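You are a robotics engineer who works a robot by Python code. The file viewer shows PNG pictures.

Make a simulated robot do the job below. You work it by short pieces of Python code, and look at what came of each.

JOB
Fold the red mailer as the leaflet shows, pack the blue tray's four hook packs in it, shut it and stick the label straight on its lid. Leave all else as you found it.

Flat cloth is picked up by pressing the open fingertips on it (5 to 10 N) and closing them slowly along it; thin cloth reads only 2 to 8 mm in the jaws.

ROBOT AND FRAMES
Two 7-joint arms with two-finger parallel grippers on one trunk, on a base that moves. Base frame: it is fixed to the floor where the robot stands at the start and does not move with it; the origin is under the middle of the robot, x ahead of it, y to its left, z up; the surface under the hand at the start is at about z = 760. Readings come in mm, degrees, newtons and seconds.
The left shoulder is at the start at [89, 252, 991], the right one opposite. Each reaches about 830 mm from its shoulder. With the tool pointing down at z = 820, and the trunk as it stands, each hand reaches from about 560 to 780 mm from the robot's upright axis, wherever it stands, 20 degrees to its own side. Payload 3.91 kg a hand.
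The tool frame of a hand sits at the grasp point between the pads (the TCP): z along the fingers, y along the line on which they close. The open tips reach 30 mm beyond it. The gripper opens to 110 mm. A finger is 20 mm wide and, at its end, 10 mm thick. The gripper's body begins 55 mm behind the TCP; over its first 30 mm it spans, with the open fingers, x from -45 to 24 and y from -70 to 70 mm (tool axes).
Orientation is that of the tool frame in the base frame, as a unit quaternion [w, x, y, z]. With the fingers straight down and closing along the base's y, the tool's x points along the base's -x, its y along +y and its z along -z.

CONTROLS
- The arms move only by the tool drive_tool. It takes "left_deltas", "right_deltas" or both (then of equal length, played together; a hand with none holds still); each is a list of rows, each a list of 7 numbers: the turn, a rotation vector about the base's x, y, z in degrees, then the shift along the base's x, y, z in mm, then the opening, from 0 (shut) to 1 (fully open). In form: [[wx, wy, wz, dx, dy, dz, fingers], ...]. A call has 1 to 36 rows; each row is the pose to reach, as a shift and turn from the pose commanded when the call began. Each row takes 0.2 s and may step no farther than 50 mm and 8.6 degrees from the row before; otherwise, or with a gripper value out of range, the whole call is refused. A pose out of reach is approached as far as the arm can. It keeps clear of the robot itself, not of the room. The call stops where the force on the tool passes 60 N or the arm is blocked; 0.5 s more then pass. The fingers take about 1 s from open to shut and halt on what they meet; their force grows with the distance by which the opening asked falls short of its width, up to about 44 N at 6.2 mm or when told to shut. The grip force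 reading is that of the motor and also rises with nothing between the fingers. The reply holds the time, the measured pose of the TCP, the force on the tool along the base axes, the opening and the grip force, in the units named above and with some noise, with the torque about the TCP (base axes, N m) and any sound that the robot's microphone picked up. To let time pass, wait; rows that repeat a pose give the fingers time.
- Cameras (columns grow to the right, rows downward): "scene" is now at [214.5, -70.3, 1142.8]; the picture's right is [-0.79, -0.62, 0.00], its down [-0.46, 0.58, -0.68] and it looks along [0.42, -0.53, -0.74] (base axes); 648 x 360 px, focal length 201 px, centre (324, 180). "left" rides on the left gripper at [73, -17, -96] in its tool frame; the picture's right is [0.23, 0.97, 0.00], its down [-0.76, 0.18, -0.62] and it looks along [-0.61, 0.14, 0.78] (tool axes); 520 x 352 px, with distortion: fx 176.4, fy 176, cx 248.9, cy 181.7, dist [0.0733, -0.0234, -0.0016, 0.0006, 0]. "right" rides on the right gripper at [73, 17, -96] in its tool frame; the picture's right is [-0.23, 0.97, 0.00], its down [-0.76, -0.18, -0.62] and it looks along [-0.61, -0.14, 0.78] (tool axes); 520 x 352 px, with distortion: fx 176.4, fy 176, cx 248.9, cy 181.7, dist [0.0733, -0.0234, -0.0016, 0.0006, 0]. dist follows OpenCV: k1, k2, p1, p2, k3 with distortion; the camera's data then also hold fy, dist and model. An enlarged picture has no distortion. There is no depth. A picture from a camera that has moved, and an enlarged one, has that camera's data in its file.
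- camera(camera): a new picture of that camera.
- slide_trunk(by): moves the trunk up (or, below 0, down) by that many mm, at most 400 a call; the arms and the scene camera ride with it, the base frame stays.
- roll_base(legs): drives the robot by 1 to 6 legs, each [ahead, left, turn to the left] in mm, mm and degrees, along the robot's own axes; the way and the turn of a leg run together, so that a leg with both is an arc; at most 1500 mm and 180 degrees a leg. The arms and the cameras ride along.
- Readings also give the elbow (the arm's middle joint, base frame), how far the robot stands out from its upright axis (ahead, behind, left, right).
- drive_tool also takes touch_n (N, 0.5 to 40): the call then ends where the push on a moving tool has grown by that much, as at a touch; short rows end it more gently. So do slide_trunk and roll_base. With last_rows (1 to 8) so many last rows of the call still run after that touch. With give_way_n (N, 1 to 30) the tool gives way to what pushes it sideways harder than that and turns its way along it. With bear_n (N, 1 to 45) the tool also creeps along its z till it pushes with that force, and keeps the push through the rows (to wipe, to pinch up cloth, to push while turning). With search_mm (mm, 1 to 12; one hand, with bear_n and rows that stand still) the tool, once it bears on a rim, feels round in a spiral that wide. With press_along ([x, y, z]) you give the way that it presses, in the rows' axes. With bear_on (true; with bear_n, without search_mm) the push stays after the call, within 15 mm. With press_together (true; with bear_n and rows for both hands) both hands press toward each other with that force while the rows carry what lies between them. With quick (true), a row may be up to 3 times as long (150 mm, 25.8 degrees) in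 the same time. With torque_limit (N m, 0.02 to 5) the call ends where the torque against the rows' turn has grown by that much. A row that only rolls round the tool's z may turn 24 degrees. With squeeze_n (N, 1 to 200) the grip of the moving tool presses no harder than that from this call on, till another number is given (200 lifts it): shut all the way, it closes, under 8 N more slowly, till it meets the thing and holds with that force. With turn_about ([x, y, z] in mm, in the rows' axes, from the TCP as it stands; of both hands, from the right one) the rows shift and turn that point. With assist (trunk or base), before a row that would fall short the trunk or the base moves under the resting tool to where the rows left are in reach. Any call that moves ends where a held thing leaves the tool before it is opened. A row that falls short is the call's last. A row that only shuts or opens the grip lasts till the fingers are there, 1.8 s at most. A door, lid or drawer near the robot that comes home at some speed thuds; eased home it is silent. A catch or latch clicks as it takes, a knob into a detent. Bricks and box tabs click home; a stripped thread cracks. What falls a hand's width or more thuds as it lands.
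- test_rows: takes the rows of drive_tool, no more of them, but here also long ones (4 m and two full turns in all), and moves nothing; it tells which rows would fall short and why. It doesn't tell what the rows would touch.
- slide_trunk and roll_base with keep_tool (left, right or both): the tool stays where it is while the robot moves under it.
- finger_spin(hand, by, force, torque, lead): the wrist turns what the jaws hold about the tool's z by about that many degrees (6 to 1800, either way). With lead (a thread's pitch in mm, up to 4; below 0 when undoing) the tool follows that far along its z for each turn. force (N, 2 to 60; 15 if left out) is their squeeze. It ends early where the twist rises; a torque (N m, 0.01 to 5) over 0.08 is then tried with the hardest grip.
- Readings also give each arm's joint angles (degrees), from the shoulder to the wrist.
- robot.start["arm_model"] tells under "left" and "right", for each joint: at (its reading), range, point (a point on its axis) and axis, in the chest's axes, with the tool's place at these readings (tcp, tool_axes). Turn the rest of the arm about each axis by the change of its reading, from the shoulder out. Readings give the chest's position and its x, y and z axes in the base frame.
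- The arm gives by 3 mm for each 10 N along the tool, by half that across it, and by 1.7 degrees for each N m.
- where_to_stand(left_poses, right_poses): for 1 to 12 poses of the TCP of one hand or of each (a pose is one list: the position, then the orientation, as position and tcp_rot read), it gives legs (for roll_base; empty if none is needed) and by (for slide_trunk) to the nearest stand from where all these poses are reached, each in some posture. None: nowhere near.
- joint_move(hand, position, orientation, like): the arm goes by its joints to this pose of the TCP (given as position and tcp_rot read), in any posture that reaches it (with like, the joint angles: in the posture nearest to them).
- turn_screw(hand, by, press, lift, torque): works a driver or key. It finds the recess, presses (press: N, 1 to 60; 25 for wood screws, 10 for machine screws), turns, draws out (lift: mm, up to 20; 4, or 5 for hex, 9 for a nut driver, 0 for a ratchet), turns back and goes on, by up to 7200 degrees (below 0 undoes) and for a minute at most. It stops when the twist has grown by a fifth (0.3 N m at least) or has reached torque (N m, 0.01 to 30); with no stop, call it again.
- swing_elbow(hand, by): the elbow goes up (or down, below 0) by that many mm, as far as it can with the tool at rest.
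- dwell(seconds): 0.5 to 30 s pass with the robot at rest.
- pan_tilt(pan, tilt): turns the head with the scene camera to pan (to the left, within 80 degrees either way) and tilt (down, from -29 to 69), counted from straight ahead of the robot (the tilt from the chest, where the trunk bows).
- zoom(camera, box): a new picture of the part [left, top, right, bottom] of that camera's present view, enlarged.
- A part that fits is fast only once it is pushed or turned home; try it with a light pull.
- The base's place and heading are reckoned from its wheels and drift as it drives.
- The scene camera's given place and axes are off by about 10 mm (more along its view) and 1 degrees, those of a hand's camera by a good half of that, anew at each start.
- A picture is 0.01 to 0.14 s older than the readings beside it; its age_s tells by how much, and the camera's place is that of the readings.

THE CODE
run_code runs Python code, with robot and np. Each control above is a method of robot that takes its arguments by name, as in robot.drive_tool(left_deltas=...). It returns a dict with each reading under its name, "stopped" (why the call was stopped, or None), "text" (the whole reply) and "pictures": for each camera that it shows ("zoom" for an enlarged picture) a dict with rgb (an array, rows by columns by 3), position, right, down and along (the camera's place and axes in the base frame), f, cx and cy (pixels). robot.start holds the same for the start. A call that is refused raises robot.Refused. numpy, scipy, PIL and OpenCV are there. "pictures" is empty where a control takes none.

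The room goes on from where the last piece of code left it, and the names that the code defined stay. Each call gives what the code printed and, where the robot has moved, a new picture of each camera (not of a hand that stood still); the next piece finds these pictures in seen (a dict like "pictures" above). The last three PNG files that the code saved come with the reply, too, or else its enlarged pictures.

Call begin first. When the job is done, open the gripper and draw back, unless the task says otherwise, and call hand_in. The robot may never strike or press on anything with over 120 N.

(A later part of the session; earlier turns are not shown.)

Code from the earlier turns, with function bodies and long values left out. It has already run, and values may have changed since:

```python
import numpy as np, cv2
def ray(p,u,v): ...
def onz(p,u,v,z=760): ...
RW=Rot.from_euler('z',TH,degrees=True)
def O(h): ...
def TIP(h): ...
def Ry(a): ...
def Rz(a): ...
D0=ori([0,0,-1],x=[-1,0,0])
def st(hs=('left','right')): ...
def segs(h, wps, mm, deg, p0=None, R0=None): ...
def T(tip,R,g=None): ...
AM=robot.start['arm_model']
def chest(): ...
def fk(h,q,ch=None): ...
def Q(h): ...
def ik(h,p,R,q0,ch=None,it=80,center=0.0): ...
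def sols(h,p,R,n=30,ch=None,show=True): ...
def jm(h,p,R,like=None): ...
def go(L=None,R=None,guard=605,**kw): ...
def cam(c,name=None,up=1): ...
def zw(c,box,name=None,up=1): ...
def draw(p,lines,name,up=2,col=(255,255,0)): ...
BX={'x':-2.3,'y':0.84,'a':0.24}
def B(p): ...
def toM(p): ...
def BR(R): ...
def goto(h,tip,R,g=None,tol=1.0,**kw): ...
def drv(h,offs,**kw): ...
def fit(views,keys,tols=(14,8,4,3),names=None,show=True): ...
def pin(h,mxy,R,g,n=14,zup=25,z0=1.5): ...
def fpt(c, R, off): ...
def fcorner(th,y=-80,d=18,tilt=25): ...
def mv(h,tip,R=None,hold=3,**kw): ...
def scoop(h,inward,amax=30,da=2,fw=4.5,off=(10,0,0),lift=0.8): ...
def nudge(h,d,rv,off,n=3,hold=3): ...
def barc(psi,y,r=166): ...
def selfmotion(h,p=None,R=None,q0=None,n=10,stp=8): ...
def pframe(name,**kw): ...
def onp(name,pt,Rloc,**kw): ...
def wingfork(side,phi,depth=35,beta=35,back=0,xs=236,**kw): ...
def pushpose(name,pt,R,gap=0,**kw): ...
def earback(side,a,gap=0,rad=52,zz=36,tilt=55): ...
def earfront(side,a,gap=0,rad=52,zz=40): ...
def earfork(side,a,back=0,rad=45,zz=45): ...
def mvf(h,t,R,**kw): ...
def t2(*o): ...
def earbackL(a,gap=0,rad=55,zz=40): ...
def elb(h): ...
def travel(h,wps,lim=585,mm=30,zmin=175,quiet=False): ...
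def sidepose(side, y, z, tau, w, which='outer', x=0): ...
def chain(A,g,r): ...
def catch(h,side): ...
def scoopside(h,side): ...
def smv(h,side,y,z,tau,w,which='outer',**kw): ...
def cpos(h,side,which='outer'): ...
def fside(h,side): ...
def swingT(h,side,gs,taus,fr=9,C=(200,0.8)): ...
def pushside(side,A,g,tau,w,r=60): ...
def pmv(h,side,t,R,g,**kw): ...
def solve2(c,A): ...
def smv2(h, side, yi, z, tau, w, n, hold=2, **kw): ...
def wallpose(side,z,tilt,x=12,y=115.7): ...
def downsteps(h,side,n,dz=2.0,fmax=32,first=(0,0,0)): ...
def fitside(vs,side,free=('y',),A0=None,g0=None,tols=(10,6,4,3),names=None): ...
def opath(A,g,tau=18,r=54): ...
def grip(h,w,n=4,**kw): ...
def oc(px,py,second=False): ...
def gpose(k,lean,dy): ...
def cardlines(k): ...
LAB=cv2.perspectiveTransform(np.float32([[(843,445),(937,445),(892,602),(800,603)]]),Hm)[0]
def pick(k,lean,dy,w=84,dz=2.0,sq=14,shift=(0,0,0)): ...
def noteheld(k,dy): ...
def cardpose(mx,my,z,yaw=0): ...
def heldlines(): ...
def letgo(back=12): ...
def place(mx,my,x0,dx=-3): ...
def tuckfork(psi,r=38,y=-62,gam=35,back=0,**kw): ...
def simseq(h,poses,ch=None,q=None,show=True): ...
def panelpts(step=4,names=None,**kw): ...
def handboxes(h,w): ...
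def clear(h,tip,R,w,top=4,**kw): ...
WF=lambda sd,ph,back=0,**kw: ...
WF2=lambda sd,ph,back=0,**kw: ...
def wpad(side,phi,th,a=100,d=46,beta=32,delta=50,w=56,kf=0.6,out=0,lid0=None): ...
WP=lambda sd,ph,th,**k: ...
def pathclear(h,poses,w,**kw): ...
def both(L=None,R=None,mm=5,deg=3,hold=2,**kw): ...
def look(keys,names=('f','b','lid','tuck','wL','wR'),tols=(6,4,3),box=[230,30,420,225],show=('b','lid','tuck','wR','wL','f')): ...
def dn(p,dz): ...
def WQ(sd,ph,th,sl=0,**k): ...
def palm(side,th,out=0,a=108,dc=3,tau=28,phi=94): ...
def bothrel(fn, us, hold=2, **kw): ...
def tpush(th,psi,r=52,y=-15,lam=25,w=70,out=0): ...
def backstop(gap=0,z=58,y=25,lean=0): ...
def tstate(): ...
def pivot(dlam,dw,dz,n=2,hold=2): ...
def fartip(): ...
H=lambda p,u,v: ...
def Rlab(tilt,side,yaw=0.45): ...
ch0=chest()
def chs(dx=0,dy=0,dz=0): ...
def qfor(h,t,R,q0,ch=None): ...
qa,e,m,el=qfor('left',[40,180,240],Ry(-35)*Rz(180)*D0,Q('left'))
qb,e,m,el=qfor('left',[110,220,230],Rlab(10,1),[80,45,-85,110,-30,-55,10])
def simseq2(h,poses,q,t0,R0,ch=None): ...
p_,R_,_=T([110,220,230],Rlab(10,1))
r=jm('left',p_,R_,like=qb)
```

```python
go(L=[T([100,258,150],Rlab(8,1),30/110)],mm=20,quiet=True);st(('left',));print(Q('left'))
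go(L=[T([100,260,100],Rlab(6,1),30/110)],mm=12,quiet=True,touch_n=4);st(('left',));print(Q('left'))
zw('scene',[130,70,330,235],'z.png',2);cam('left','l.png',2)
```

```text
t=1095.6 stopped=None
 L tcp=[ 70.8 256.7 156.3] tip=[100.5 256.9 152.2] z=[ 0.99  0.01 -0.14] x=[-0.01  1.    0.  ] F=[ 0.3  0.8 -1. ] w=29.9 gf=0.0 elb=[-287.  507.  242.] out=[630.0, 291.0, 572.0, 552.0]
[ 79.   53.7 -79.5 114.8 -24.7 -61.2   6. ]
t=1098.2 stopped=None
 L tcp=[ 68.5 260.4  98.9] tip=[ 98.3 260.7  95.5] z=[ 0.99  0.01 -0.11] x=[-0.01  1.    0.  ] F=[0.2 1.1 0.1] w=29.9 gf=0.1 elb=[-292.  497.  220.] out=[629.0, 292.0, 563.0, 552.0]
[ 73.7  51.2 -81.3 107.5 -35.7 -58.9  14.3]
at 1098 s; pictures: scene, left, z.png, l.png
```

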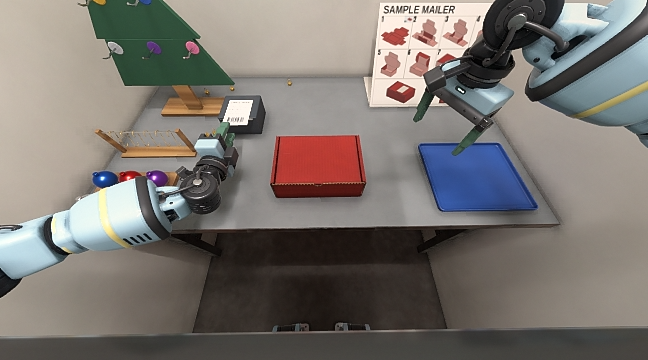

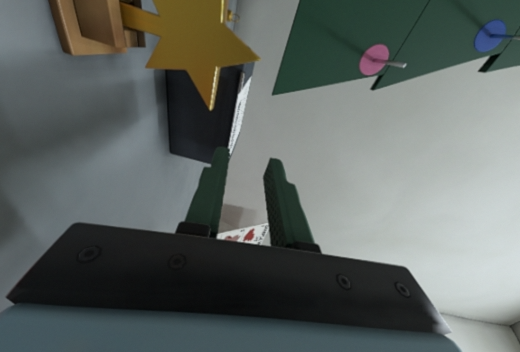

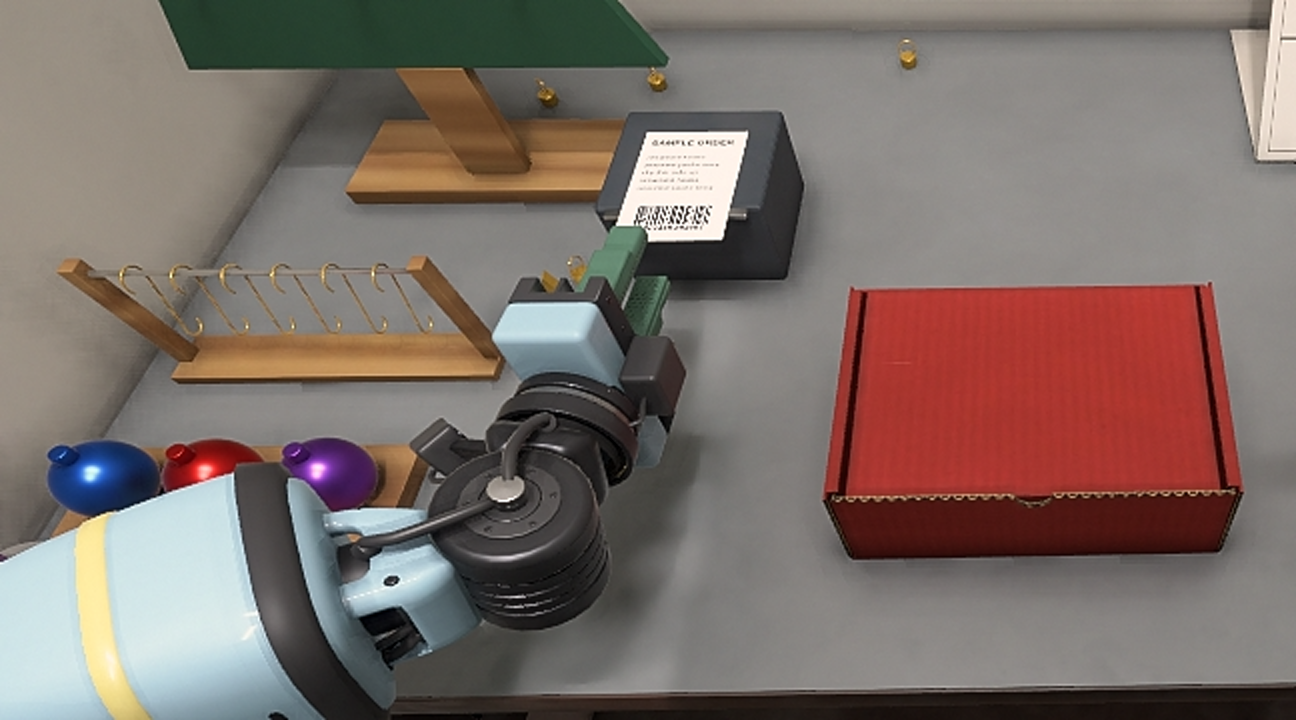

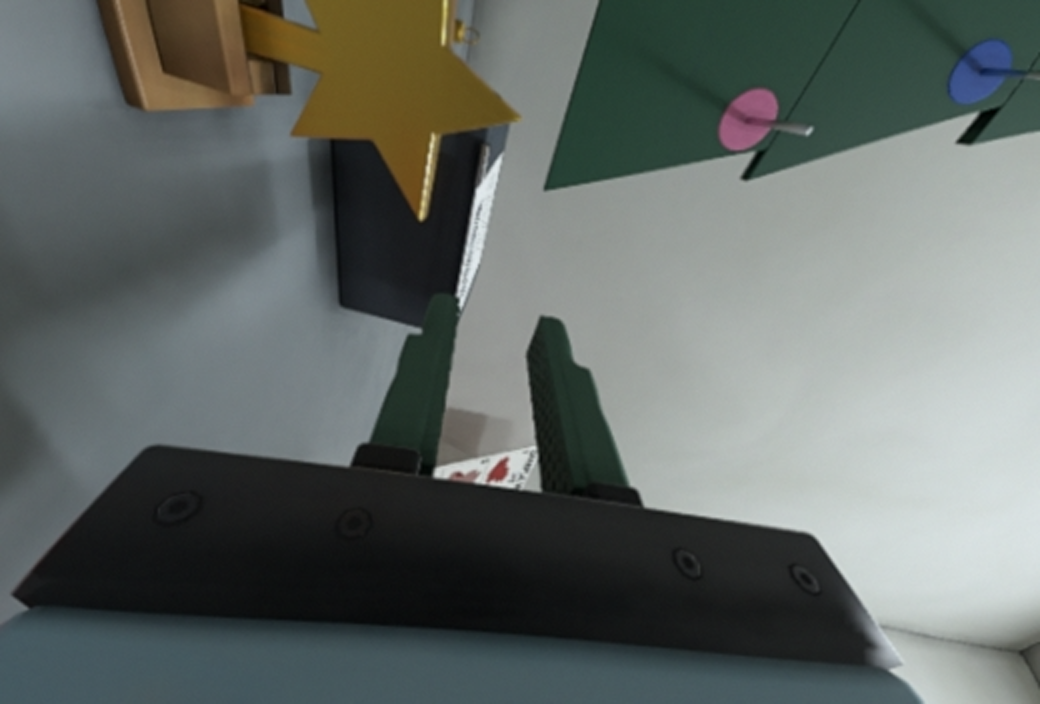

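```python
RL=Rlab(3.5,1)
go(L=[T([108,262,74],RL,20/110)],mm=6,quiet=True,touch_n=3);st(('left',))
r=mv('left',np.array([124,262,73.]),RL,mm=4,touch_n=3);print(Q('left'),O('left').as_matrix().T)
pl=zw('left',[190,70,330,200],'l.png',2)
Lc=np.array([[136.2,300,72.8],[136.7,223.9,72.8],[251.7,224.8,72.8],[251.2,300.9,72.8]])
draw(pl,[Lc],'l2.png',2)
zw('scene',[170,85,290,185],'z.png',2);
```

```text
t=1099.6 stopped=None
 L tcp=[ 79.6 261.7  78. ] tip=[109.5 262.   76.3] z=[ 1.    0.01 -0.06] x=[-0.01  1.    0.  ] F=[0.2 0.4 0. ] w=20.0 gf=0.0 elb=[-288.  484.  203.] out=[638.0, 291.0, 552.0, 552.0]
tip [124.3 261.2  71.1] F [0.1 0.1 0.1] other [0.2 0.  0.1] None
[ 71.8  46.5 -80.6  97.3 -43.8 -55.6  20.8] [[-0.   1.   0. ]
 [ 0.1 -0.   1. ]
 [ 1.   0.  -0.1]]
at 1101 s; pictures: scene, left, l.png, l2.png, z.png
```

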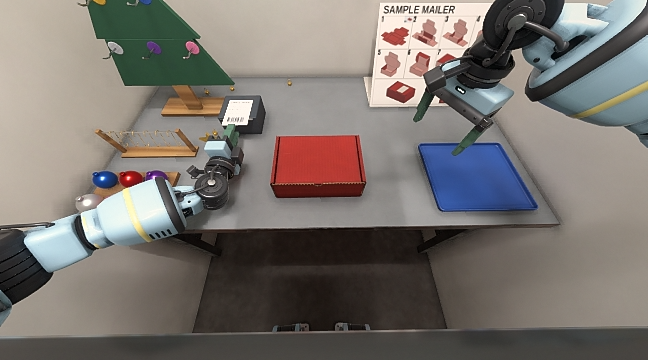

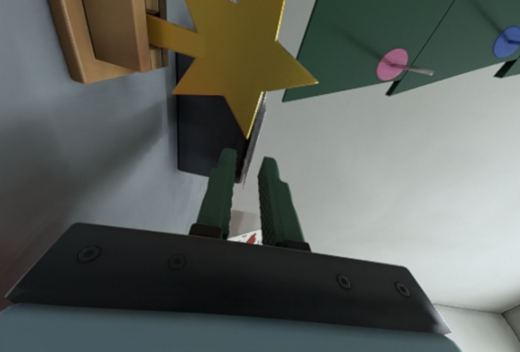

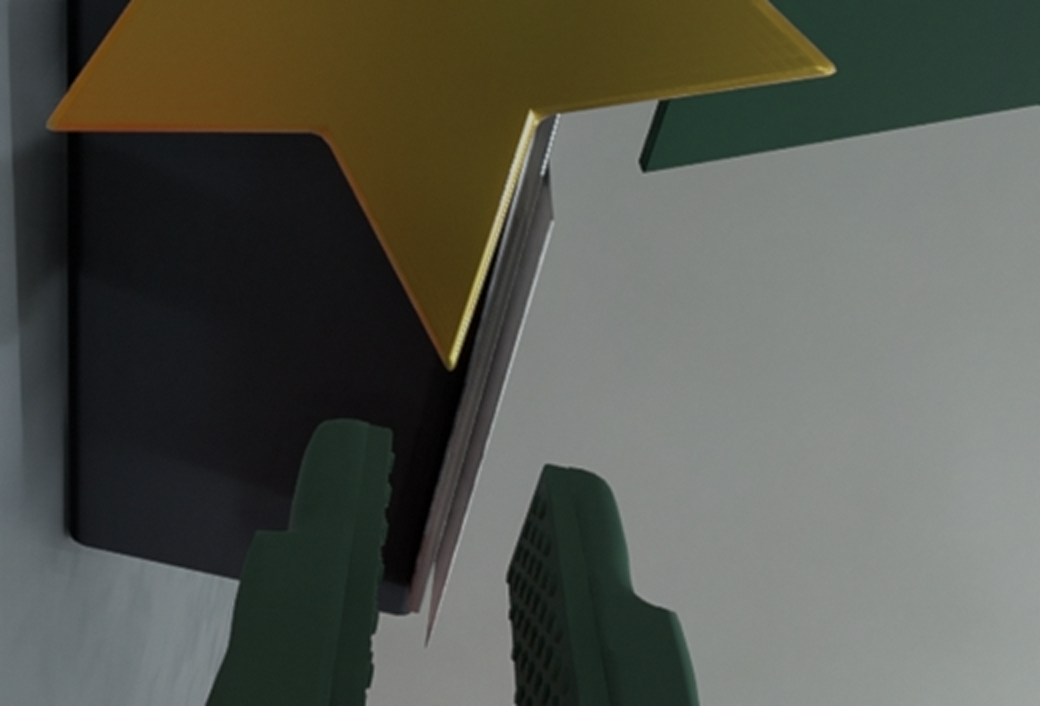

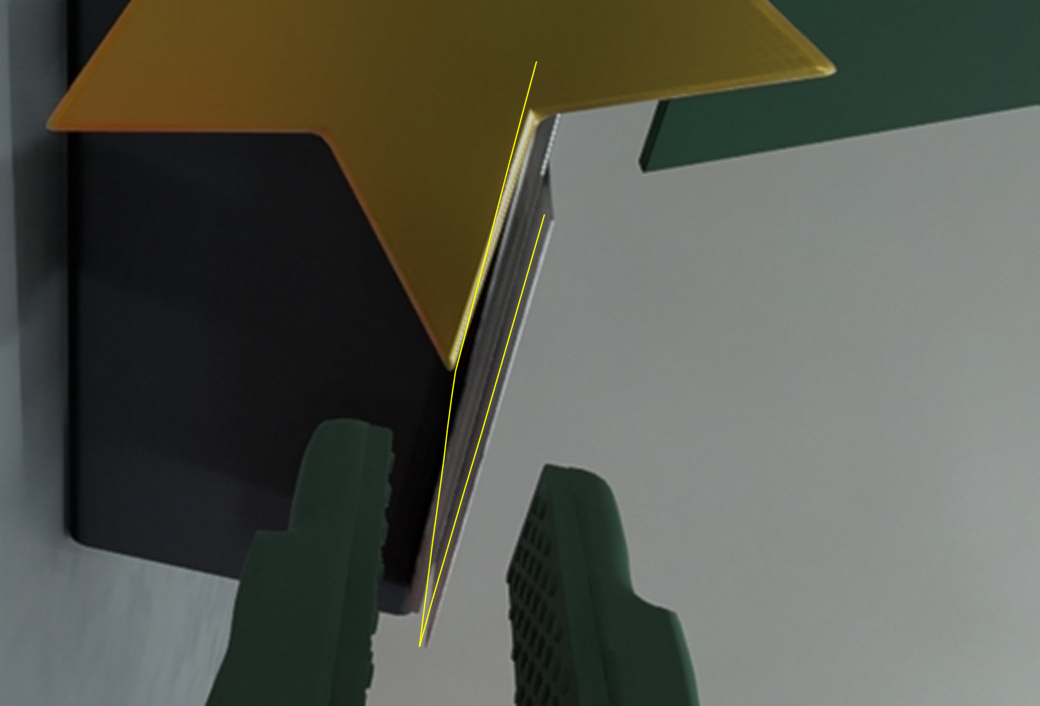

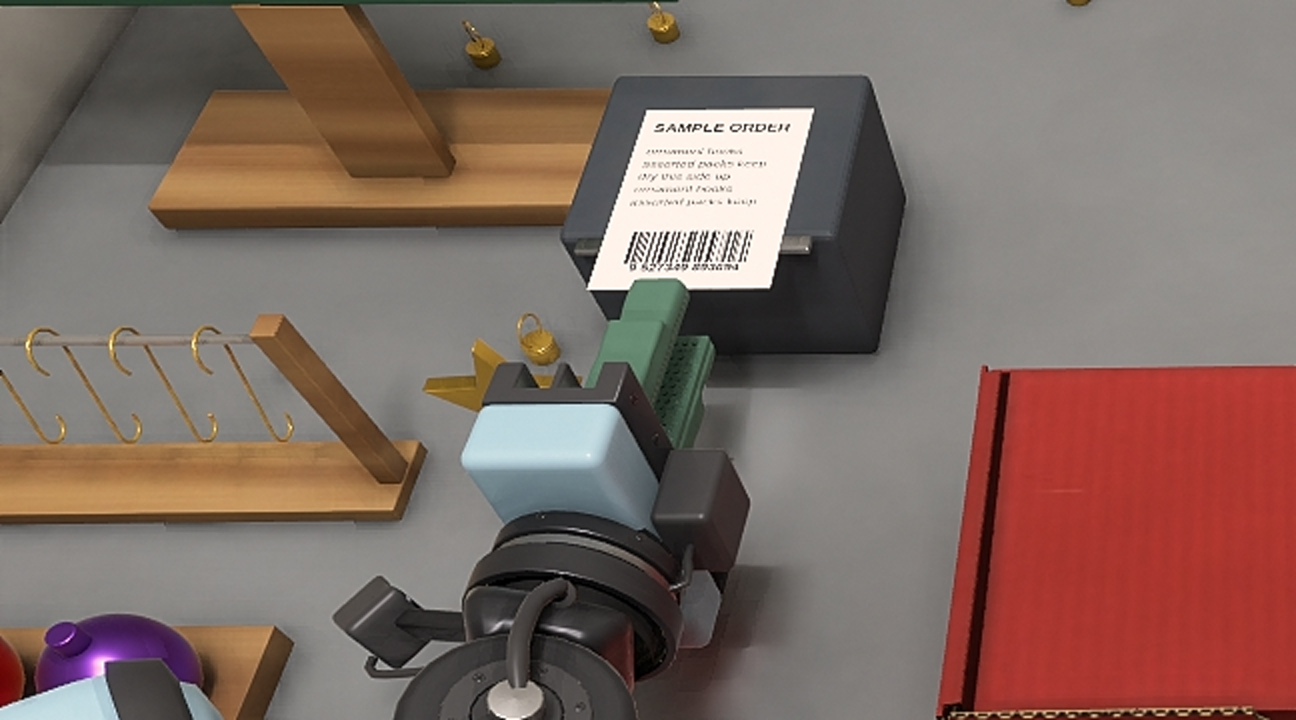

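```python
r=mv('left',np.array([155,262,73.6]),RL,mm=3,touch_n=2)
st(('left',))
grip('left',9,n=3)
st(('left',))
pl=zw('left',[205,110,305,200],'l.png',2)
zw('scene',[190,90,280,165],'z.png',2);
```

```text
tip [153.9 263.2  75. ] F [-0.1  0.1 -0.3] other [ 0.3  0.4 -0.1] None
t=1104.2 stopped=None
 L tcp=[123.9 262.9  76.9] tip=[153.9 263.2  75. ] z=[ 1.    0.01 -0.06] x=[-0.01  1.   -0.01] F=[ 0.9 -0.2  0.2] w=20.0 gf=0.2 elb=[-268.  464.  203.] out=[683.0, 291.0, 534.0, 552.0]
grip [148.5 255.8  74.3] 8.9 0.1 [-0.2 -0.1  0.2] None
t=1105.2 stopped=None
 L tcp=[123.5 263.7  76.2] tip=[153.5 263.9  74.3] z=[ 1.    0.01 -0.06] x=[-0.01  1.   -0.  ] F=[-0.3 -0.   0.6] w=8.9 gf=0.1 elb=[-268.  464.  203.] out=[682.0, 291.0, 534.0, 552.0]
at 1105 s; pictures: scene, left, l.png, z.png
```

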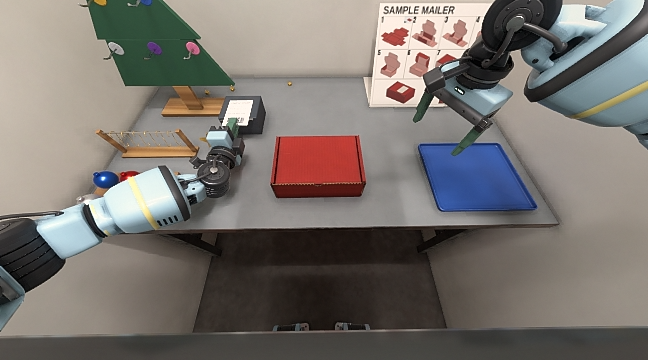

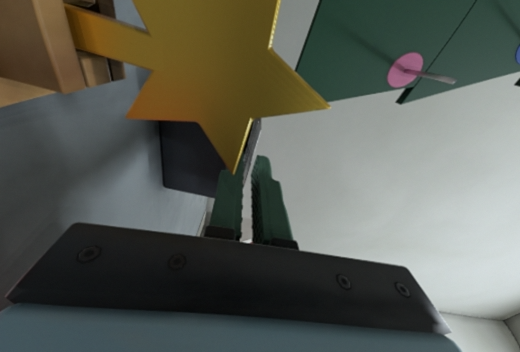

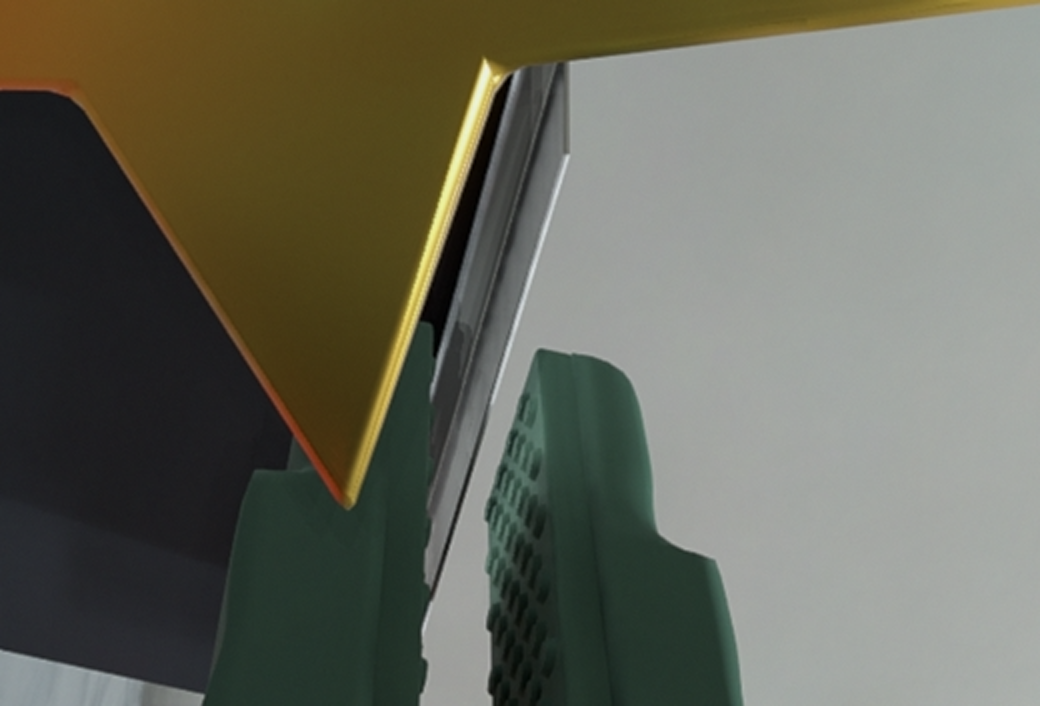

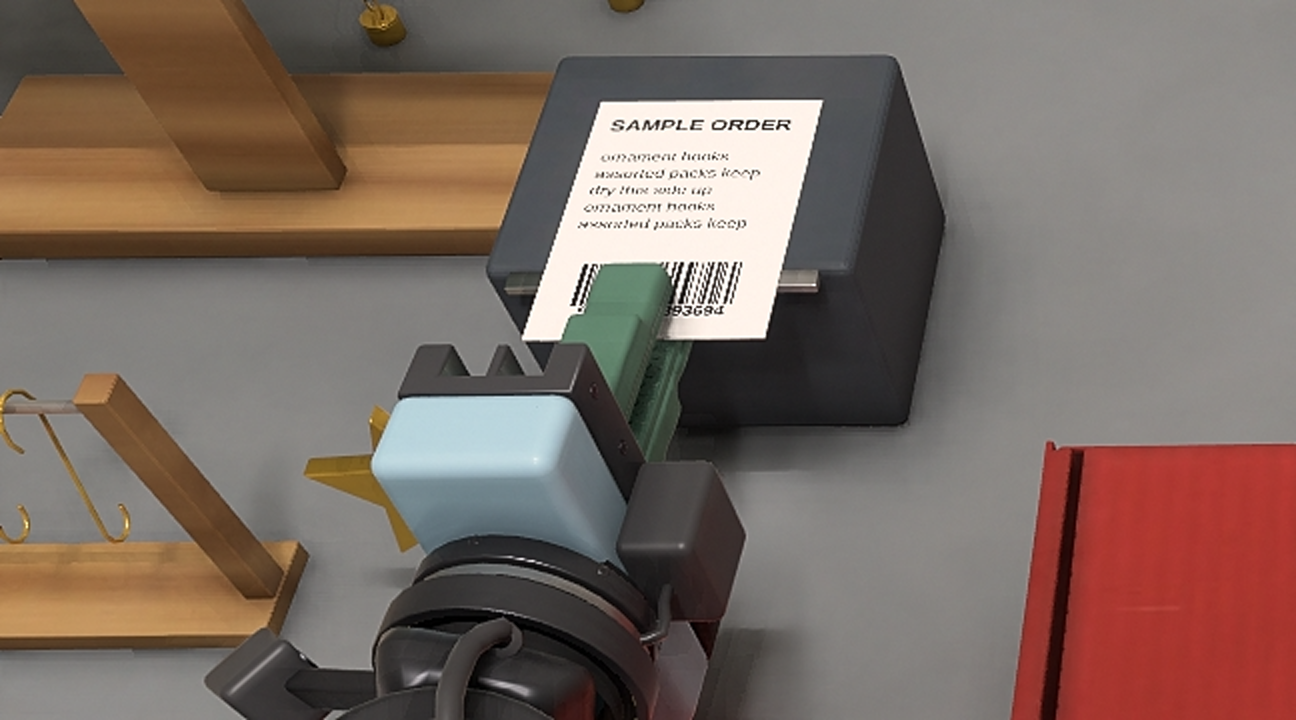

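```python
for u,v in[(569,155),(493,400),(430,600)]:
    o,d=ray(*H(pl,u,v));X=o+d*(136.4-o[0])/d[0]
    print(X,'tool',O('left').inv().apply(X-TIP('left')))
# finger corner check
for u,v in[(540,349),(433,325)]:
    o,d=ray(*H(pl,u,v));ot=O('left').inv().apply(o-TIP('left'));dt=O('left').inv().apply(d);print('finger',ot+dt*(0-ot[2])/dt[2])
```

```text
[136.4 300.7  75.1] tool [ 37.   -0.2 -16.8]
[136.4 278.7  75. ] tool [ 14.9  -0.4 -17. ]
[136.4 256.1  74.8] tool [ -7.7  -0.6 -17.1]
finger [11.3  5.5  0. ]
finger [11.4 -5.1  0. ]
at 1105 s; pictures: none, as the robot has not moved
```

```python
r=grip('left',0,n=5,squeeze_n=18)
print(r.get('left_wrist_torque'))
for off in([-1.5,0,1.5],[-2,0,2],[-2,0,3]):
    r=drv('left',[np.array(off)*0.5,off,off,off,off])
    f_=RW.inv().apply(r.get('left_mean force',r['left_force']));print(f_,r['left_wrist_torque'])
    if np.linalg.norm(f_)>4 or r['stopped']: break
pl=zw('left',[190,70,330,200],'l.png',2)
zw('scene',[190,90,280,165],'z.png',2);
```

```text
grip [149.  256.2  77.4] 0.0 41.6 [ 0.  -0.2  2.2] None
[0.03, -0.49, 0.05]
t=1107.8 stopped=None
 L tcp=[123.6 263.1  80. ] tip=[153.6 263.4  78.5] z=[ 1.    0.01 -0.05] x=[-0.01  1.   -0.  ] F=[ 1.2 -0.3  2.5] w=0.0 gf=40.8 elb=[-268.  466.  207.] out=[681.0, 291.0, 534.0, 552.0]
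[ 0.3 -0.1  2.8] [-0.02, -0.39, 0.03]
t=1108.9 stopped=None
 L tcp=[119.6 262.5  80.9] tip=[149.5 262.7  79.2] z=[ 1.    0.01 -0.06] x=[-0.01  1.   -0.  ] F=[ 0.4 -0.1  1.8] w=0.0 gf=41.1 elb=[-269.  466.  202.] out=[678.0, 291.0, 536.0, 552.0]
[0.6 0.3 2. ] [0.02, -0.22, -0.01]
t=1110.0 stopped=None
 L tcp=[119.7 261.1  82.5] tip=[149.6 261.3  80.7] z=[ 1.    0.01 -0.06] x=[-0.01  1.   -0.01] F=[0.7 0.9 1.5] w=0.0 gf=40.3 elb=[-268.  467.  207.] out=[677.0, 291.0, 537.0, 552.0]
[-0.1 -0.1  0.6] [-0.02, -0.06, 0.05]
at 1110 s; pictures: scene, left, l.png, z.png
```

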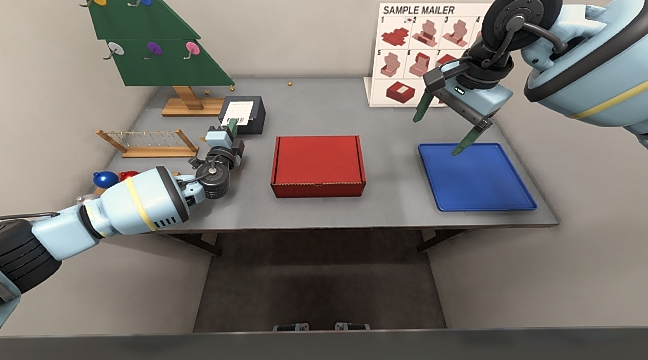

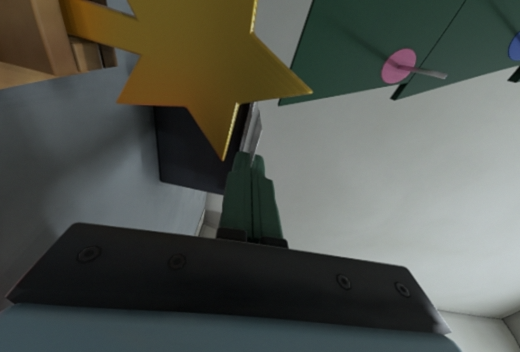

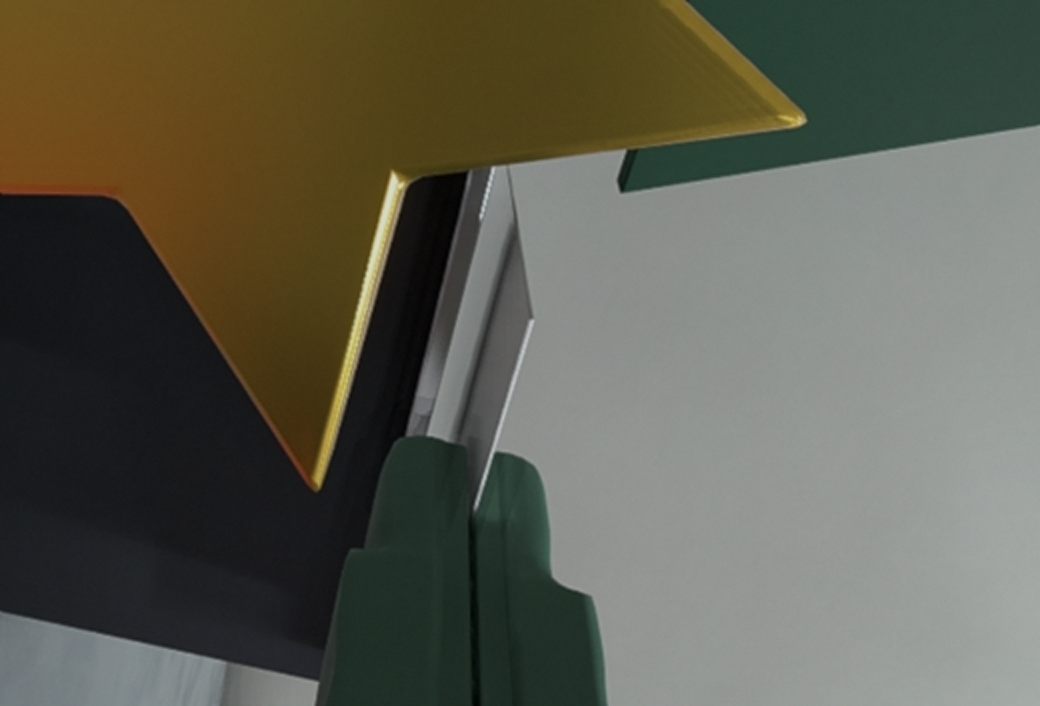

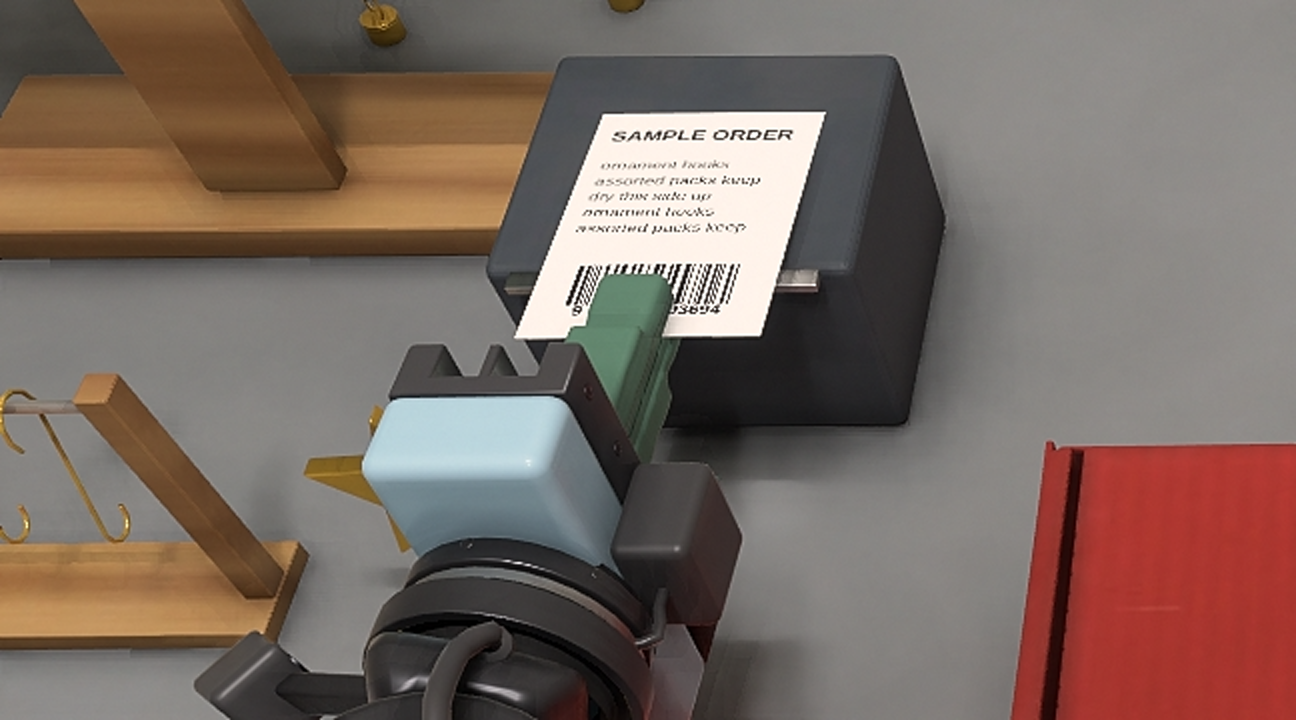

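```python
r=drv('left',[[0,0,4],[0,0,9],[0,0,16],[0,0,25],[0,0,35],[0,0,45],[0,0,55],[0,0,55],[0,0,55]])
print(RW.inv().apply(r.get('left_mean force',r['left_force'])),r['left_wrist_torque'])
pl=cam('left','l.png',2)
zw('scene',[170,70,290,165],'z.png',2);
```

```text
t=1111.9 stopped=None
 L tcp=[119.9 263.  138.6] tip=[149.8 263.3 136.7] z=[ 1.    0.01 -0.06] x=[-0.01  1.   -0.  ] F=[ 0.  -0.1 -0.2] w=0.0 gf=40.4 elb=[-265.  480.  231.] out=[678.0, 291.0, 553.0, 552.0]
[-0.1  0.3  0.2] [0.01, 0.02, 0.01]
at 1112 s; pictures: scene, left, l.png, z.png
```

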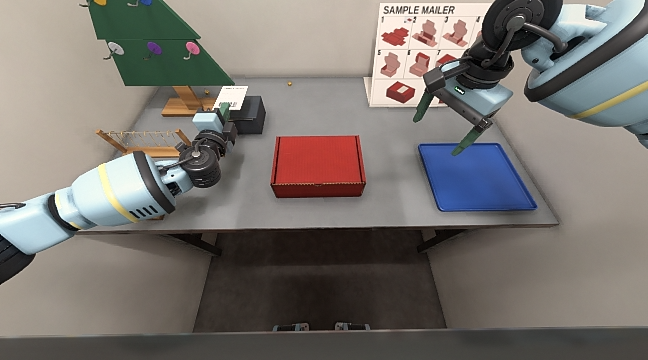

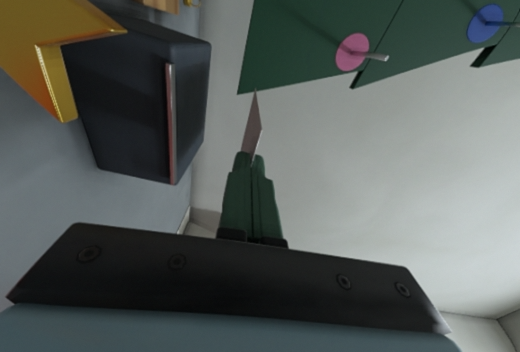

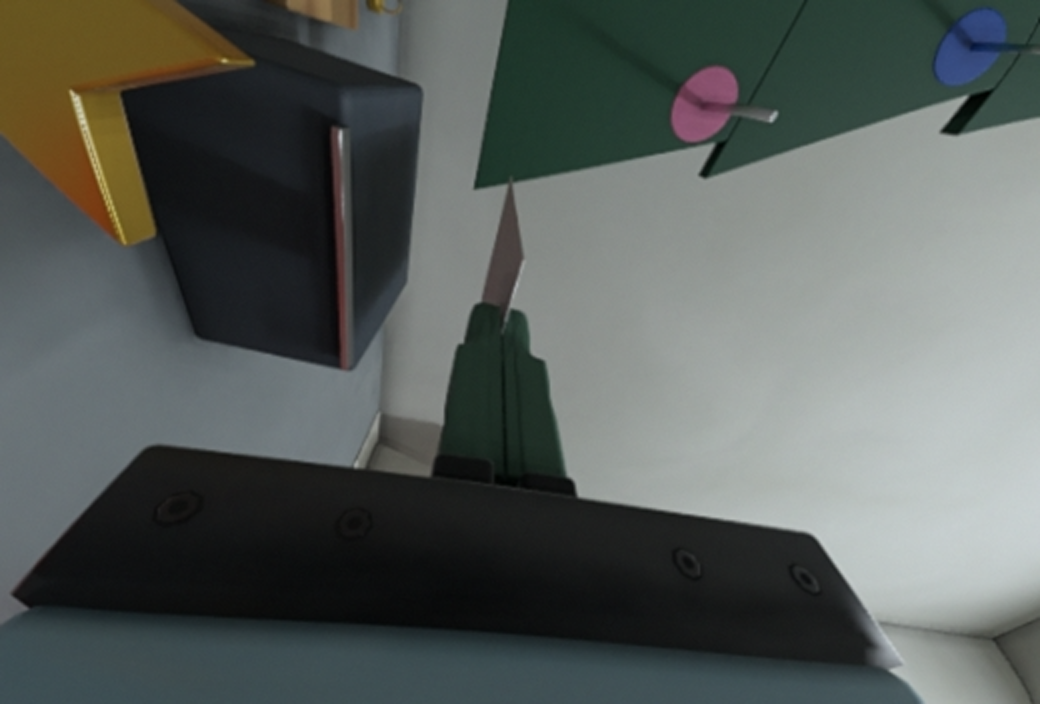

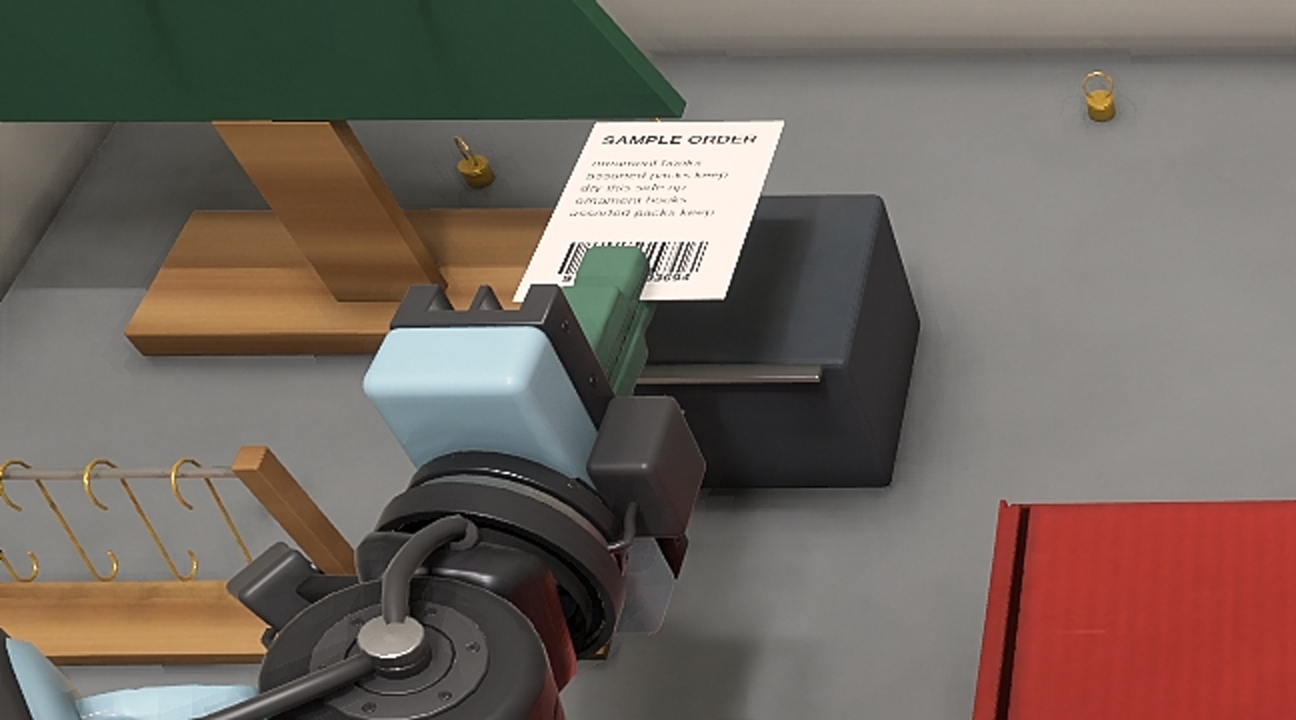

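```python
RP=Rlab(9,1)
for t_,R_ in[([60,215,140],Rlab(6,1)),([-30,150,140],RP),([-34,60,138],RP),([-34,-12,132],RP)]:
    r=go(L=[T(t_,R_,0)],mm=16,quiet=True);st(('left',));print(Q('left'))
pz=zw('scene',[255,110,385,215],'z.png',2);pl=cam('left','l.png',2)
```

```text
t=1113.7 stopped=None
 L tcp=[ 27.9 213.6 142. ] tip=[ 57.7 213.8 139. ] z=[ 1.    0.01 -0.1 ] x=[-0.01  1.   -0.  ] F=[-0.4  0.1 -1.8] w=0.0 gf=41.1 elb=[-284.  490.  218.] out=[585.0, 292.0, 554.0, 552.0]
[ 74.7  49.7 -81.8 120.1 -32.1 -70.6   6.1]
t=1115.7 stopped=None
 L tcp=[-59.1 151.9 145.8] tip=[-29.5 152.  141.1] z=[ 0.99  0.   -0.16] x=[-0.  1.  0.] F=[0.1 0.9 0.3] w=0.0 gf=40.5 elb=[-281.  456.  181.] out=[571.0, 291.0, 519.0, 552.0]
[ 69.5  42.2 -85.1 132.7 -34.7 -88.5  -3.2]
t=1117.3 stopped=None
 L tcp=[-65.1  56.7 143.1] tip=[-35.4  56.8 138.4] z=[ 0.99  0.   -0.16] x=[-0.  1.  0.] F=[-0.2 -0.1 -0.2] w=0.0 gf=40.6 elb=[-242.  363.  147.] out=[571.0, 291.0, 419.0, 552.0]
[ 70.1  24.1 -86.9 124.2 -36.6 -96.8  -8.3]
t=1118.8 stopped=None
 L tcp=[-62.  -11.2 135.6] tip=[-32.4 -10.8 130.9] z=[ 0.99  0.01 -0.16] x=[-0.01  1.   -0.  ] F=[ 0.1 -0.3  0. ] w=0.0 gf=40.7 elb=[-234.  291.  134.] out=[571.0, 291.0, 349.0, 552.0]
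[ 70.3  11.7 -87.9 113.5 -37.6 -98.7  -8.5]
at 1119 s; pictures: scene, left, z.png, l.png
```

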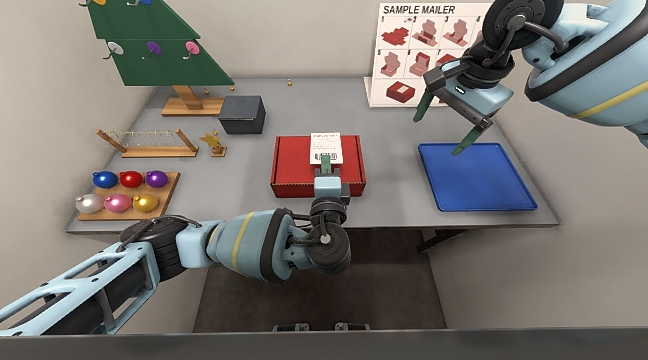

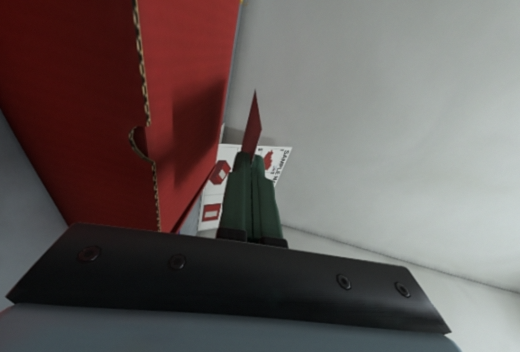

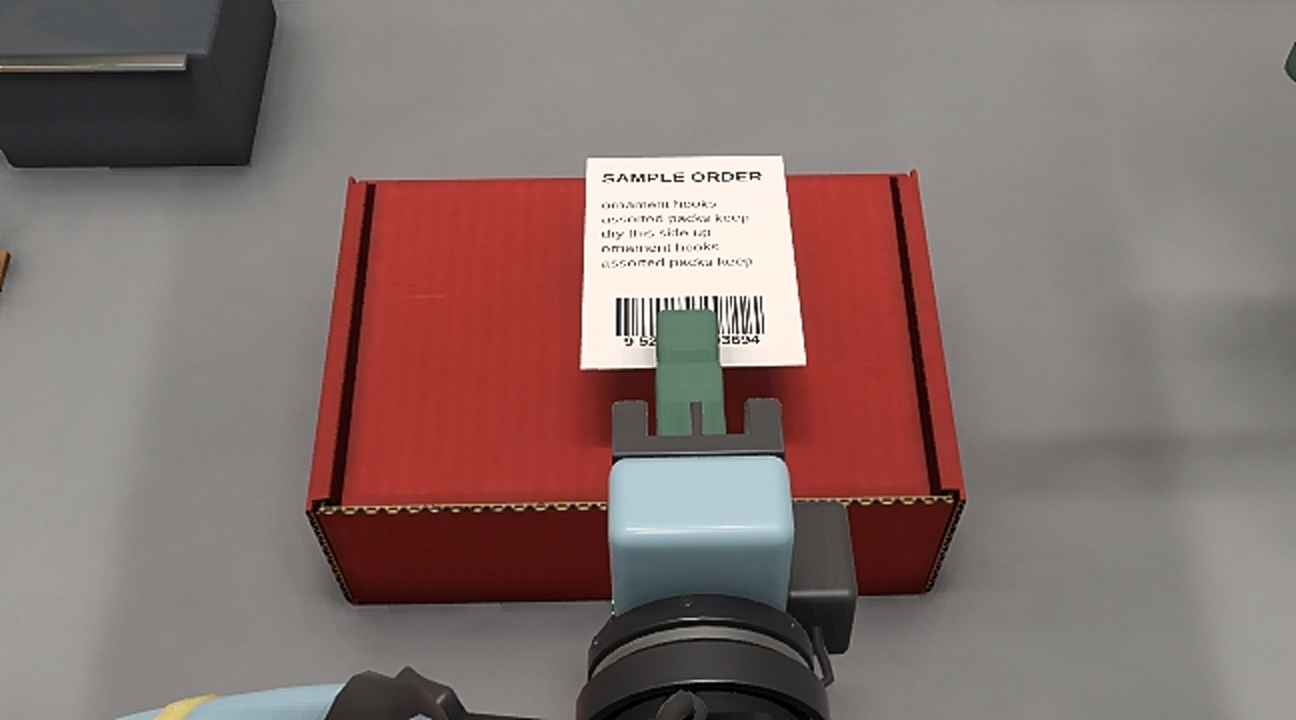

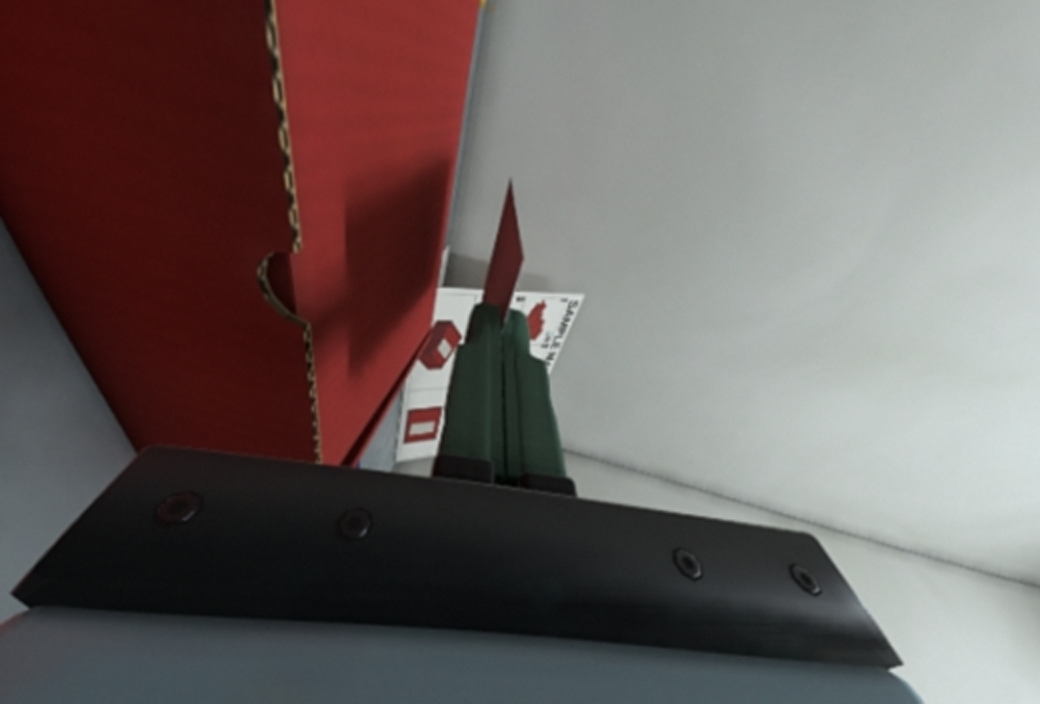

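```python
def labquad(p,thr=150,minsat=None):
    im=p['rgb'].astype(float);up=4
    g=cv2.resize(im[...,2],None,fx=up,fy=up,interpolation=cv2.INTER_CUBIC)
    m=(g>thr).astype('u1');n,lb,stt,cen=cv2.connectedComponentsWithStats(m)
    return m,lb,stt,cen,up
def onplane(p,u,v,pt,nrm):
    o,d=ray(p,u,v);return o+d*((pt-o)@nrm)/(d@nrm)
nrm=O('left').apply([0,1,0]);pt=TIP('left')
LC=np.array([onplane(*H(pz,u,v),pt,nrm) for u,v in[(581,369),(806,365),(783.5,155),(587,157)]])
LT=np.array([O('left').inv().apply(c-pt) for c in LC]);print('tool',LT,'\nM',np.array([toM(c) for c in LC]))
for nm,(u,v) in dict(BL=(349.5,177),BR=(917,171),FL=(311,499),FR=(963,487)).items(): print(nm,onz(*H(pz,u,v),82.5),toM(onz(*H(pz,u,v),82.5)))
for nm,(u,v) in dict(bl=(353,604),br=(926,594)).items(): print(nm,toM(onz(*H(pz,u,v),0)))
Hm=cv2.getPerspectiveTransform(np.float32([(658,407),(891,406),(837,574),(614,576)]),np.float32([(80.2,118.7),(80.2,-118.7),(-80.2,-118.7),(-80.2,118.7)]))
q_=cv2.perspectiveTransform(np.float32([[(749,432),(823,432),(787,551),(717,551)]]),Hm)[0];print(q_,q_.mean(0),LAB)
```

```text
tool [[ 35.9   0.  -18.8]
 [-39.8   0.  -19. ]
 [-40.8   0.   95. ]
 [ 35.7   0.   95.9]] 
M [[-58.3  18.3 133.7]
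 [-58.1 -57.3 134.1]
 [ 54.5 -57.9 116.3]
 [ 55.   18.6 115.9]]
BL [ 83.4 127.   82.5] [ 77.3 119.4  82.5]
BR [  85.1 -110.2   82.5] [  77.2 -117.8   82.5]
FL [-71.5 124.1  82.5] [-77.6 117.7  82.5]
FR [ -68.6 -111.2   82.5] [ -76.5 -117.6   82.5]
bl [-79.8 118.5   0. ]
br [ -79.3 -117.3    0. ]
[[ 56.9  18.9]
 [ 56.6 -57.1]
 [-56.9 -57.5]
 [-56.3  16.8]] [  0.1 -19.7] [[ 56.2  16.6]
 [ 56.  -57.2]
 [-57.2 -57.5]
 [-57.7  17.1]]
at 1119 s; pictures: none, as the robot has not moved
```

```python
BX.update(x=7.1,y=7.4,a=0.6)
LT0=np.array([[36,0,-18.6],[-40,0,-18.6],[-40.3,0,95.6],[35.7,0,95.6]])
def labM(): return np.array([toM(TIP('left')+O('left').apply(c)) for c in LT0])
def labinfo():
    L_=labM();far=L_[2:].mean(0);d=L_[2:].mean(0)-L_[:2].mean(0)
    print('far',np.round(far,1),'yaw',round(np.degrees(np.arctan2(d[1],d[0])),2),'tilt',round(np.degrees(np.arctan2(-d[2],d[0])),1),'roll dz',round(L_[3,2]-L_[2,2],1));return far
RP=Rlab(9,1,yaw=0.7)
def tipfor(far,R): return B(far)-R.apply(LT0[2:].mean(0))
labinfo()
r=mv('left',tipfor([56.6,-20,87],RP),RP,mm=5,touch_n=2);labinfo()
RR_=BR(D0)
simseq('right',[('a',(B([62,-120,175]),Rz(-30)*D0)),('b',(B([62,-20,140]),RR_)),('c',(B([60,-20,82]),RR_))])
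travel('right',[T(B([62,-120,175]),Rz(-30)*D0,44/110),T(B([62,-20,140]),RR_,44/110)])
goto('right',B([60,-20,110]),RR_,44/110,mm=10)
pz=zw('scene',[255,110,385,215],'z.png',2);pl=cam('left','l.png',2);pr=cam('right','r.png',2)
```

```text
far [ 54.7 -20.  116.1] yaw -0.06 tilt 8.9 roll dz -0.3
tip [-29.8  -9.1 101.7] F [ 0.   0.1 -0.1] other [ 0.2 -0.2 -0.2] None
far [ 57.3 -18.4  86.5] yaw -0.19 tilt 9.2 roll dz -0.4
  a q [ 110.   19.  -75.   73. -100.  101.  -98.] m 11 e 0 out 528 elb [-140. -332.  344.] wr [  70. -112.  395.]
  b q [ 109.    4.  -79.   61. -102.   96. -126.] m 15 e 0 out 391 elb [-131. -246.  336.] wr [ 69. -12. 360.]
  c q [ 104.    4.  -81.   60. -105.   90. -126.] m 21 e 0 out 318 elb [-135. -245.  307.] wr [ 67. -12. 302.]
t=1124.6 stopped=None
 R tcp=[ 68.2 -13.3 169.1] tip=[ 68.1 -13.3 139.1] z=[-0. -0. -1.] x=[-1.   -0.01  0.  ] F=[-1.3 -0.5  1.1] w=44.0 gf=0.1 elb=[-130. -246.  341.] out=[648.0, 292.0, 348.0, 323.0]
t=1126.3 stopped=None
 R tcp=[ 67.4 -11.1 139.7] tip=[ 67.3 -11.1 109.7] z=[-0. -0. -1.] x=[-1. -0.  0.] F=[-0.3 -0.1  0.5] w=44.0 gf=0.1 elb=[-133. -244.  328.] out=[647.0, 292.0, 348.0, 321.0]
at 1126 s; pictures: scene, right, left, z.png, l.png, r.png
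```

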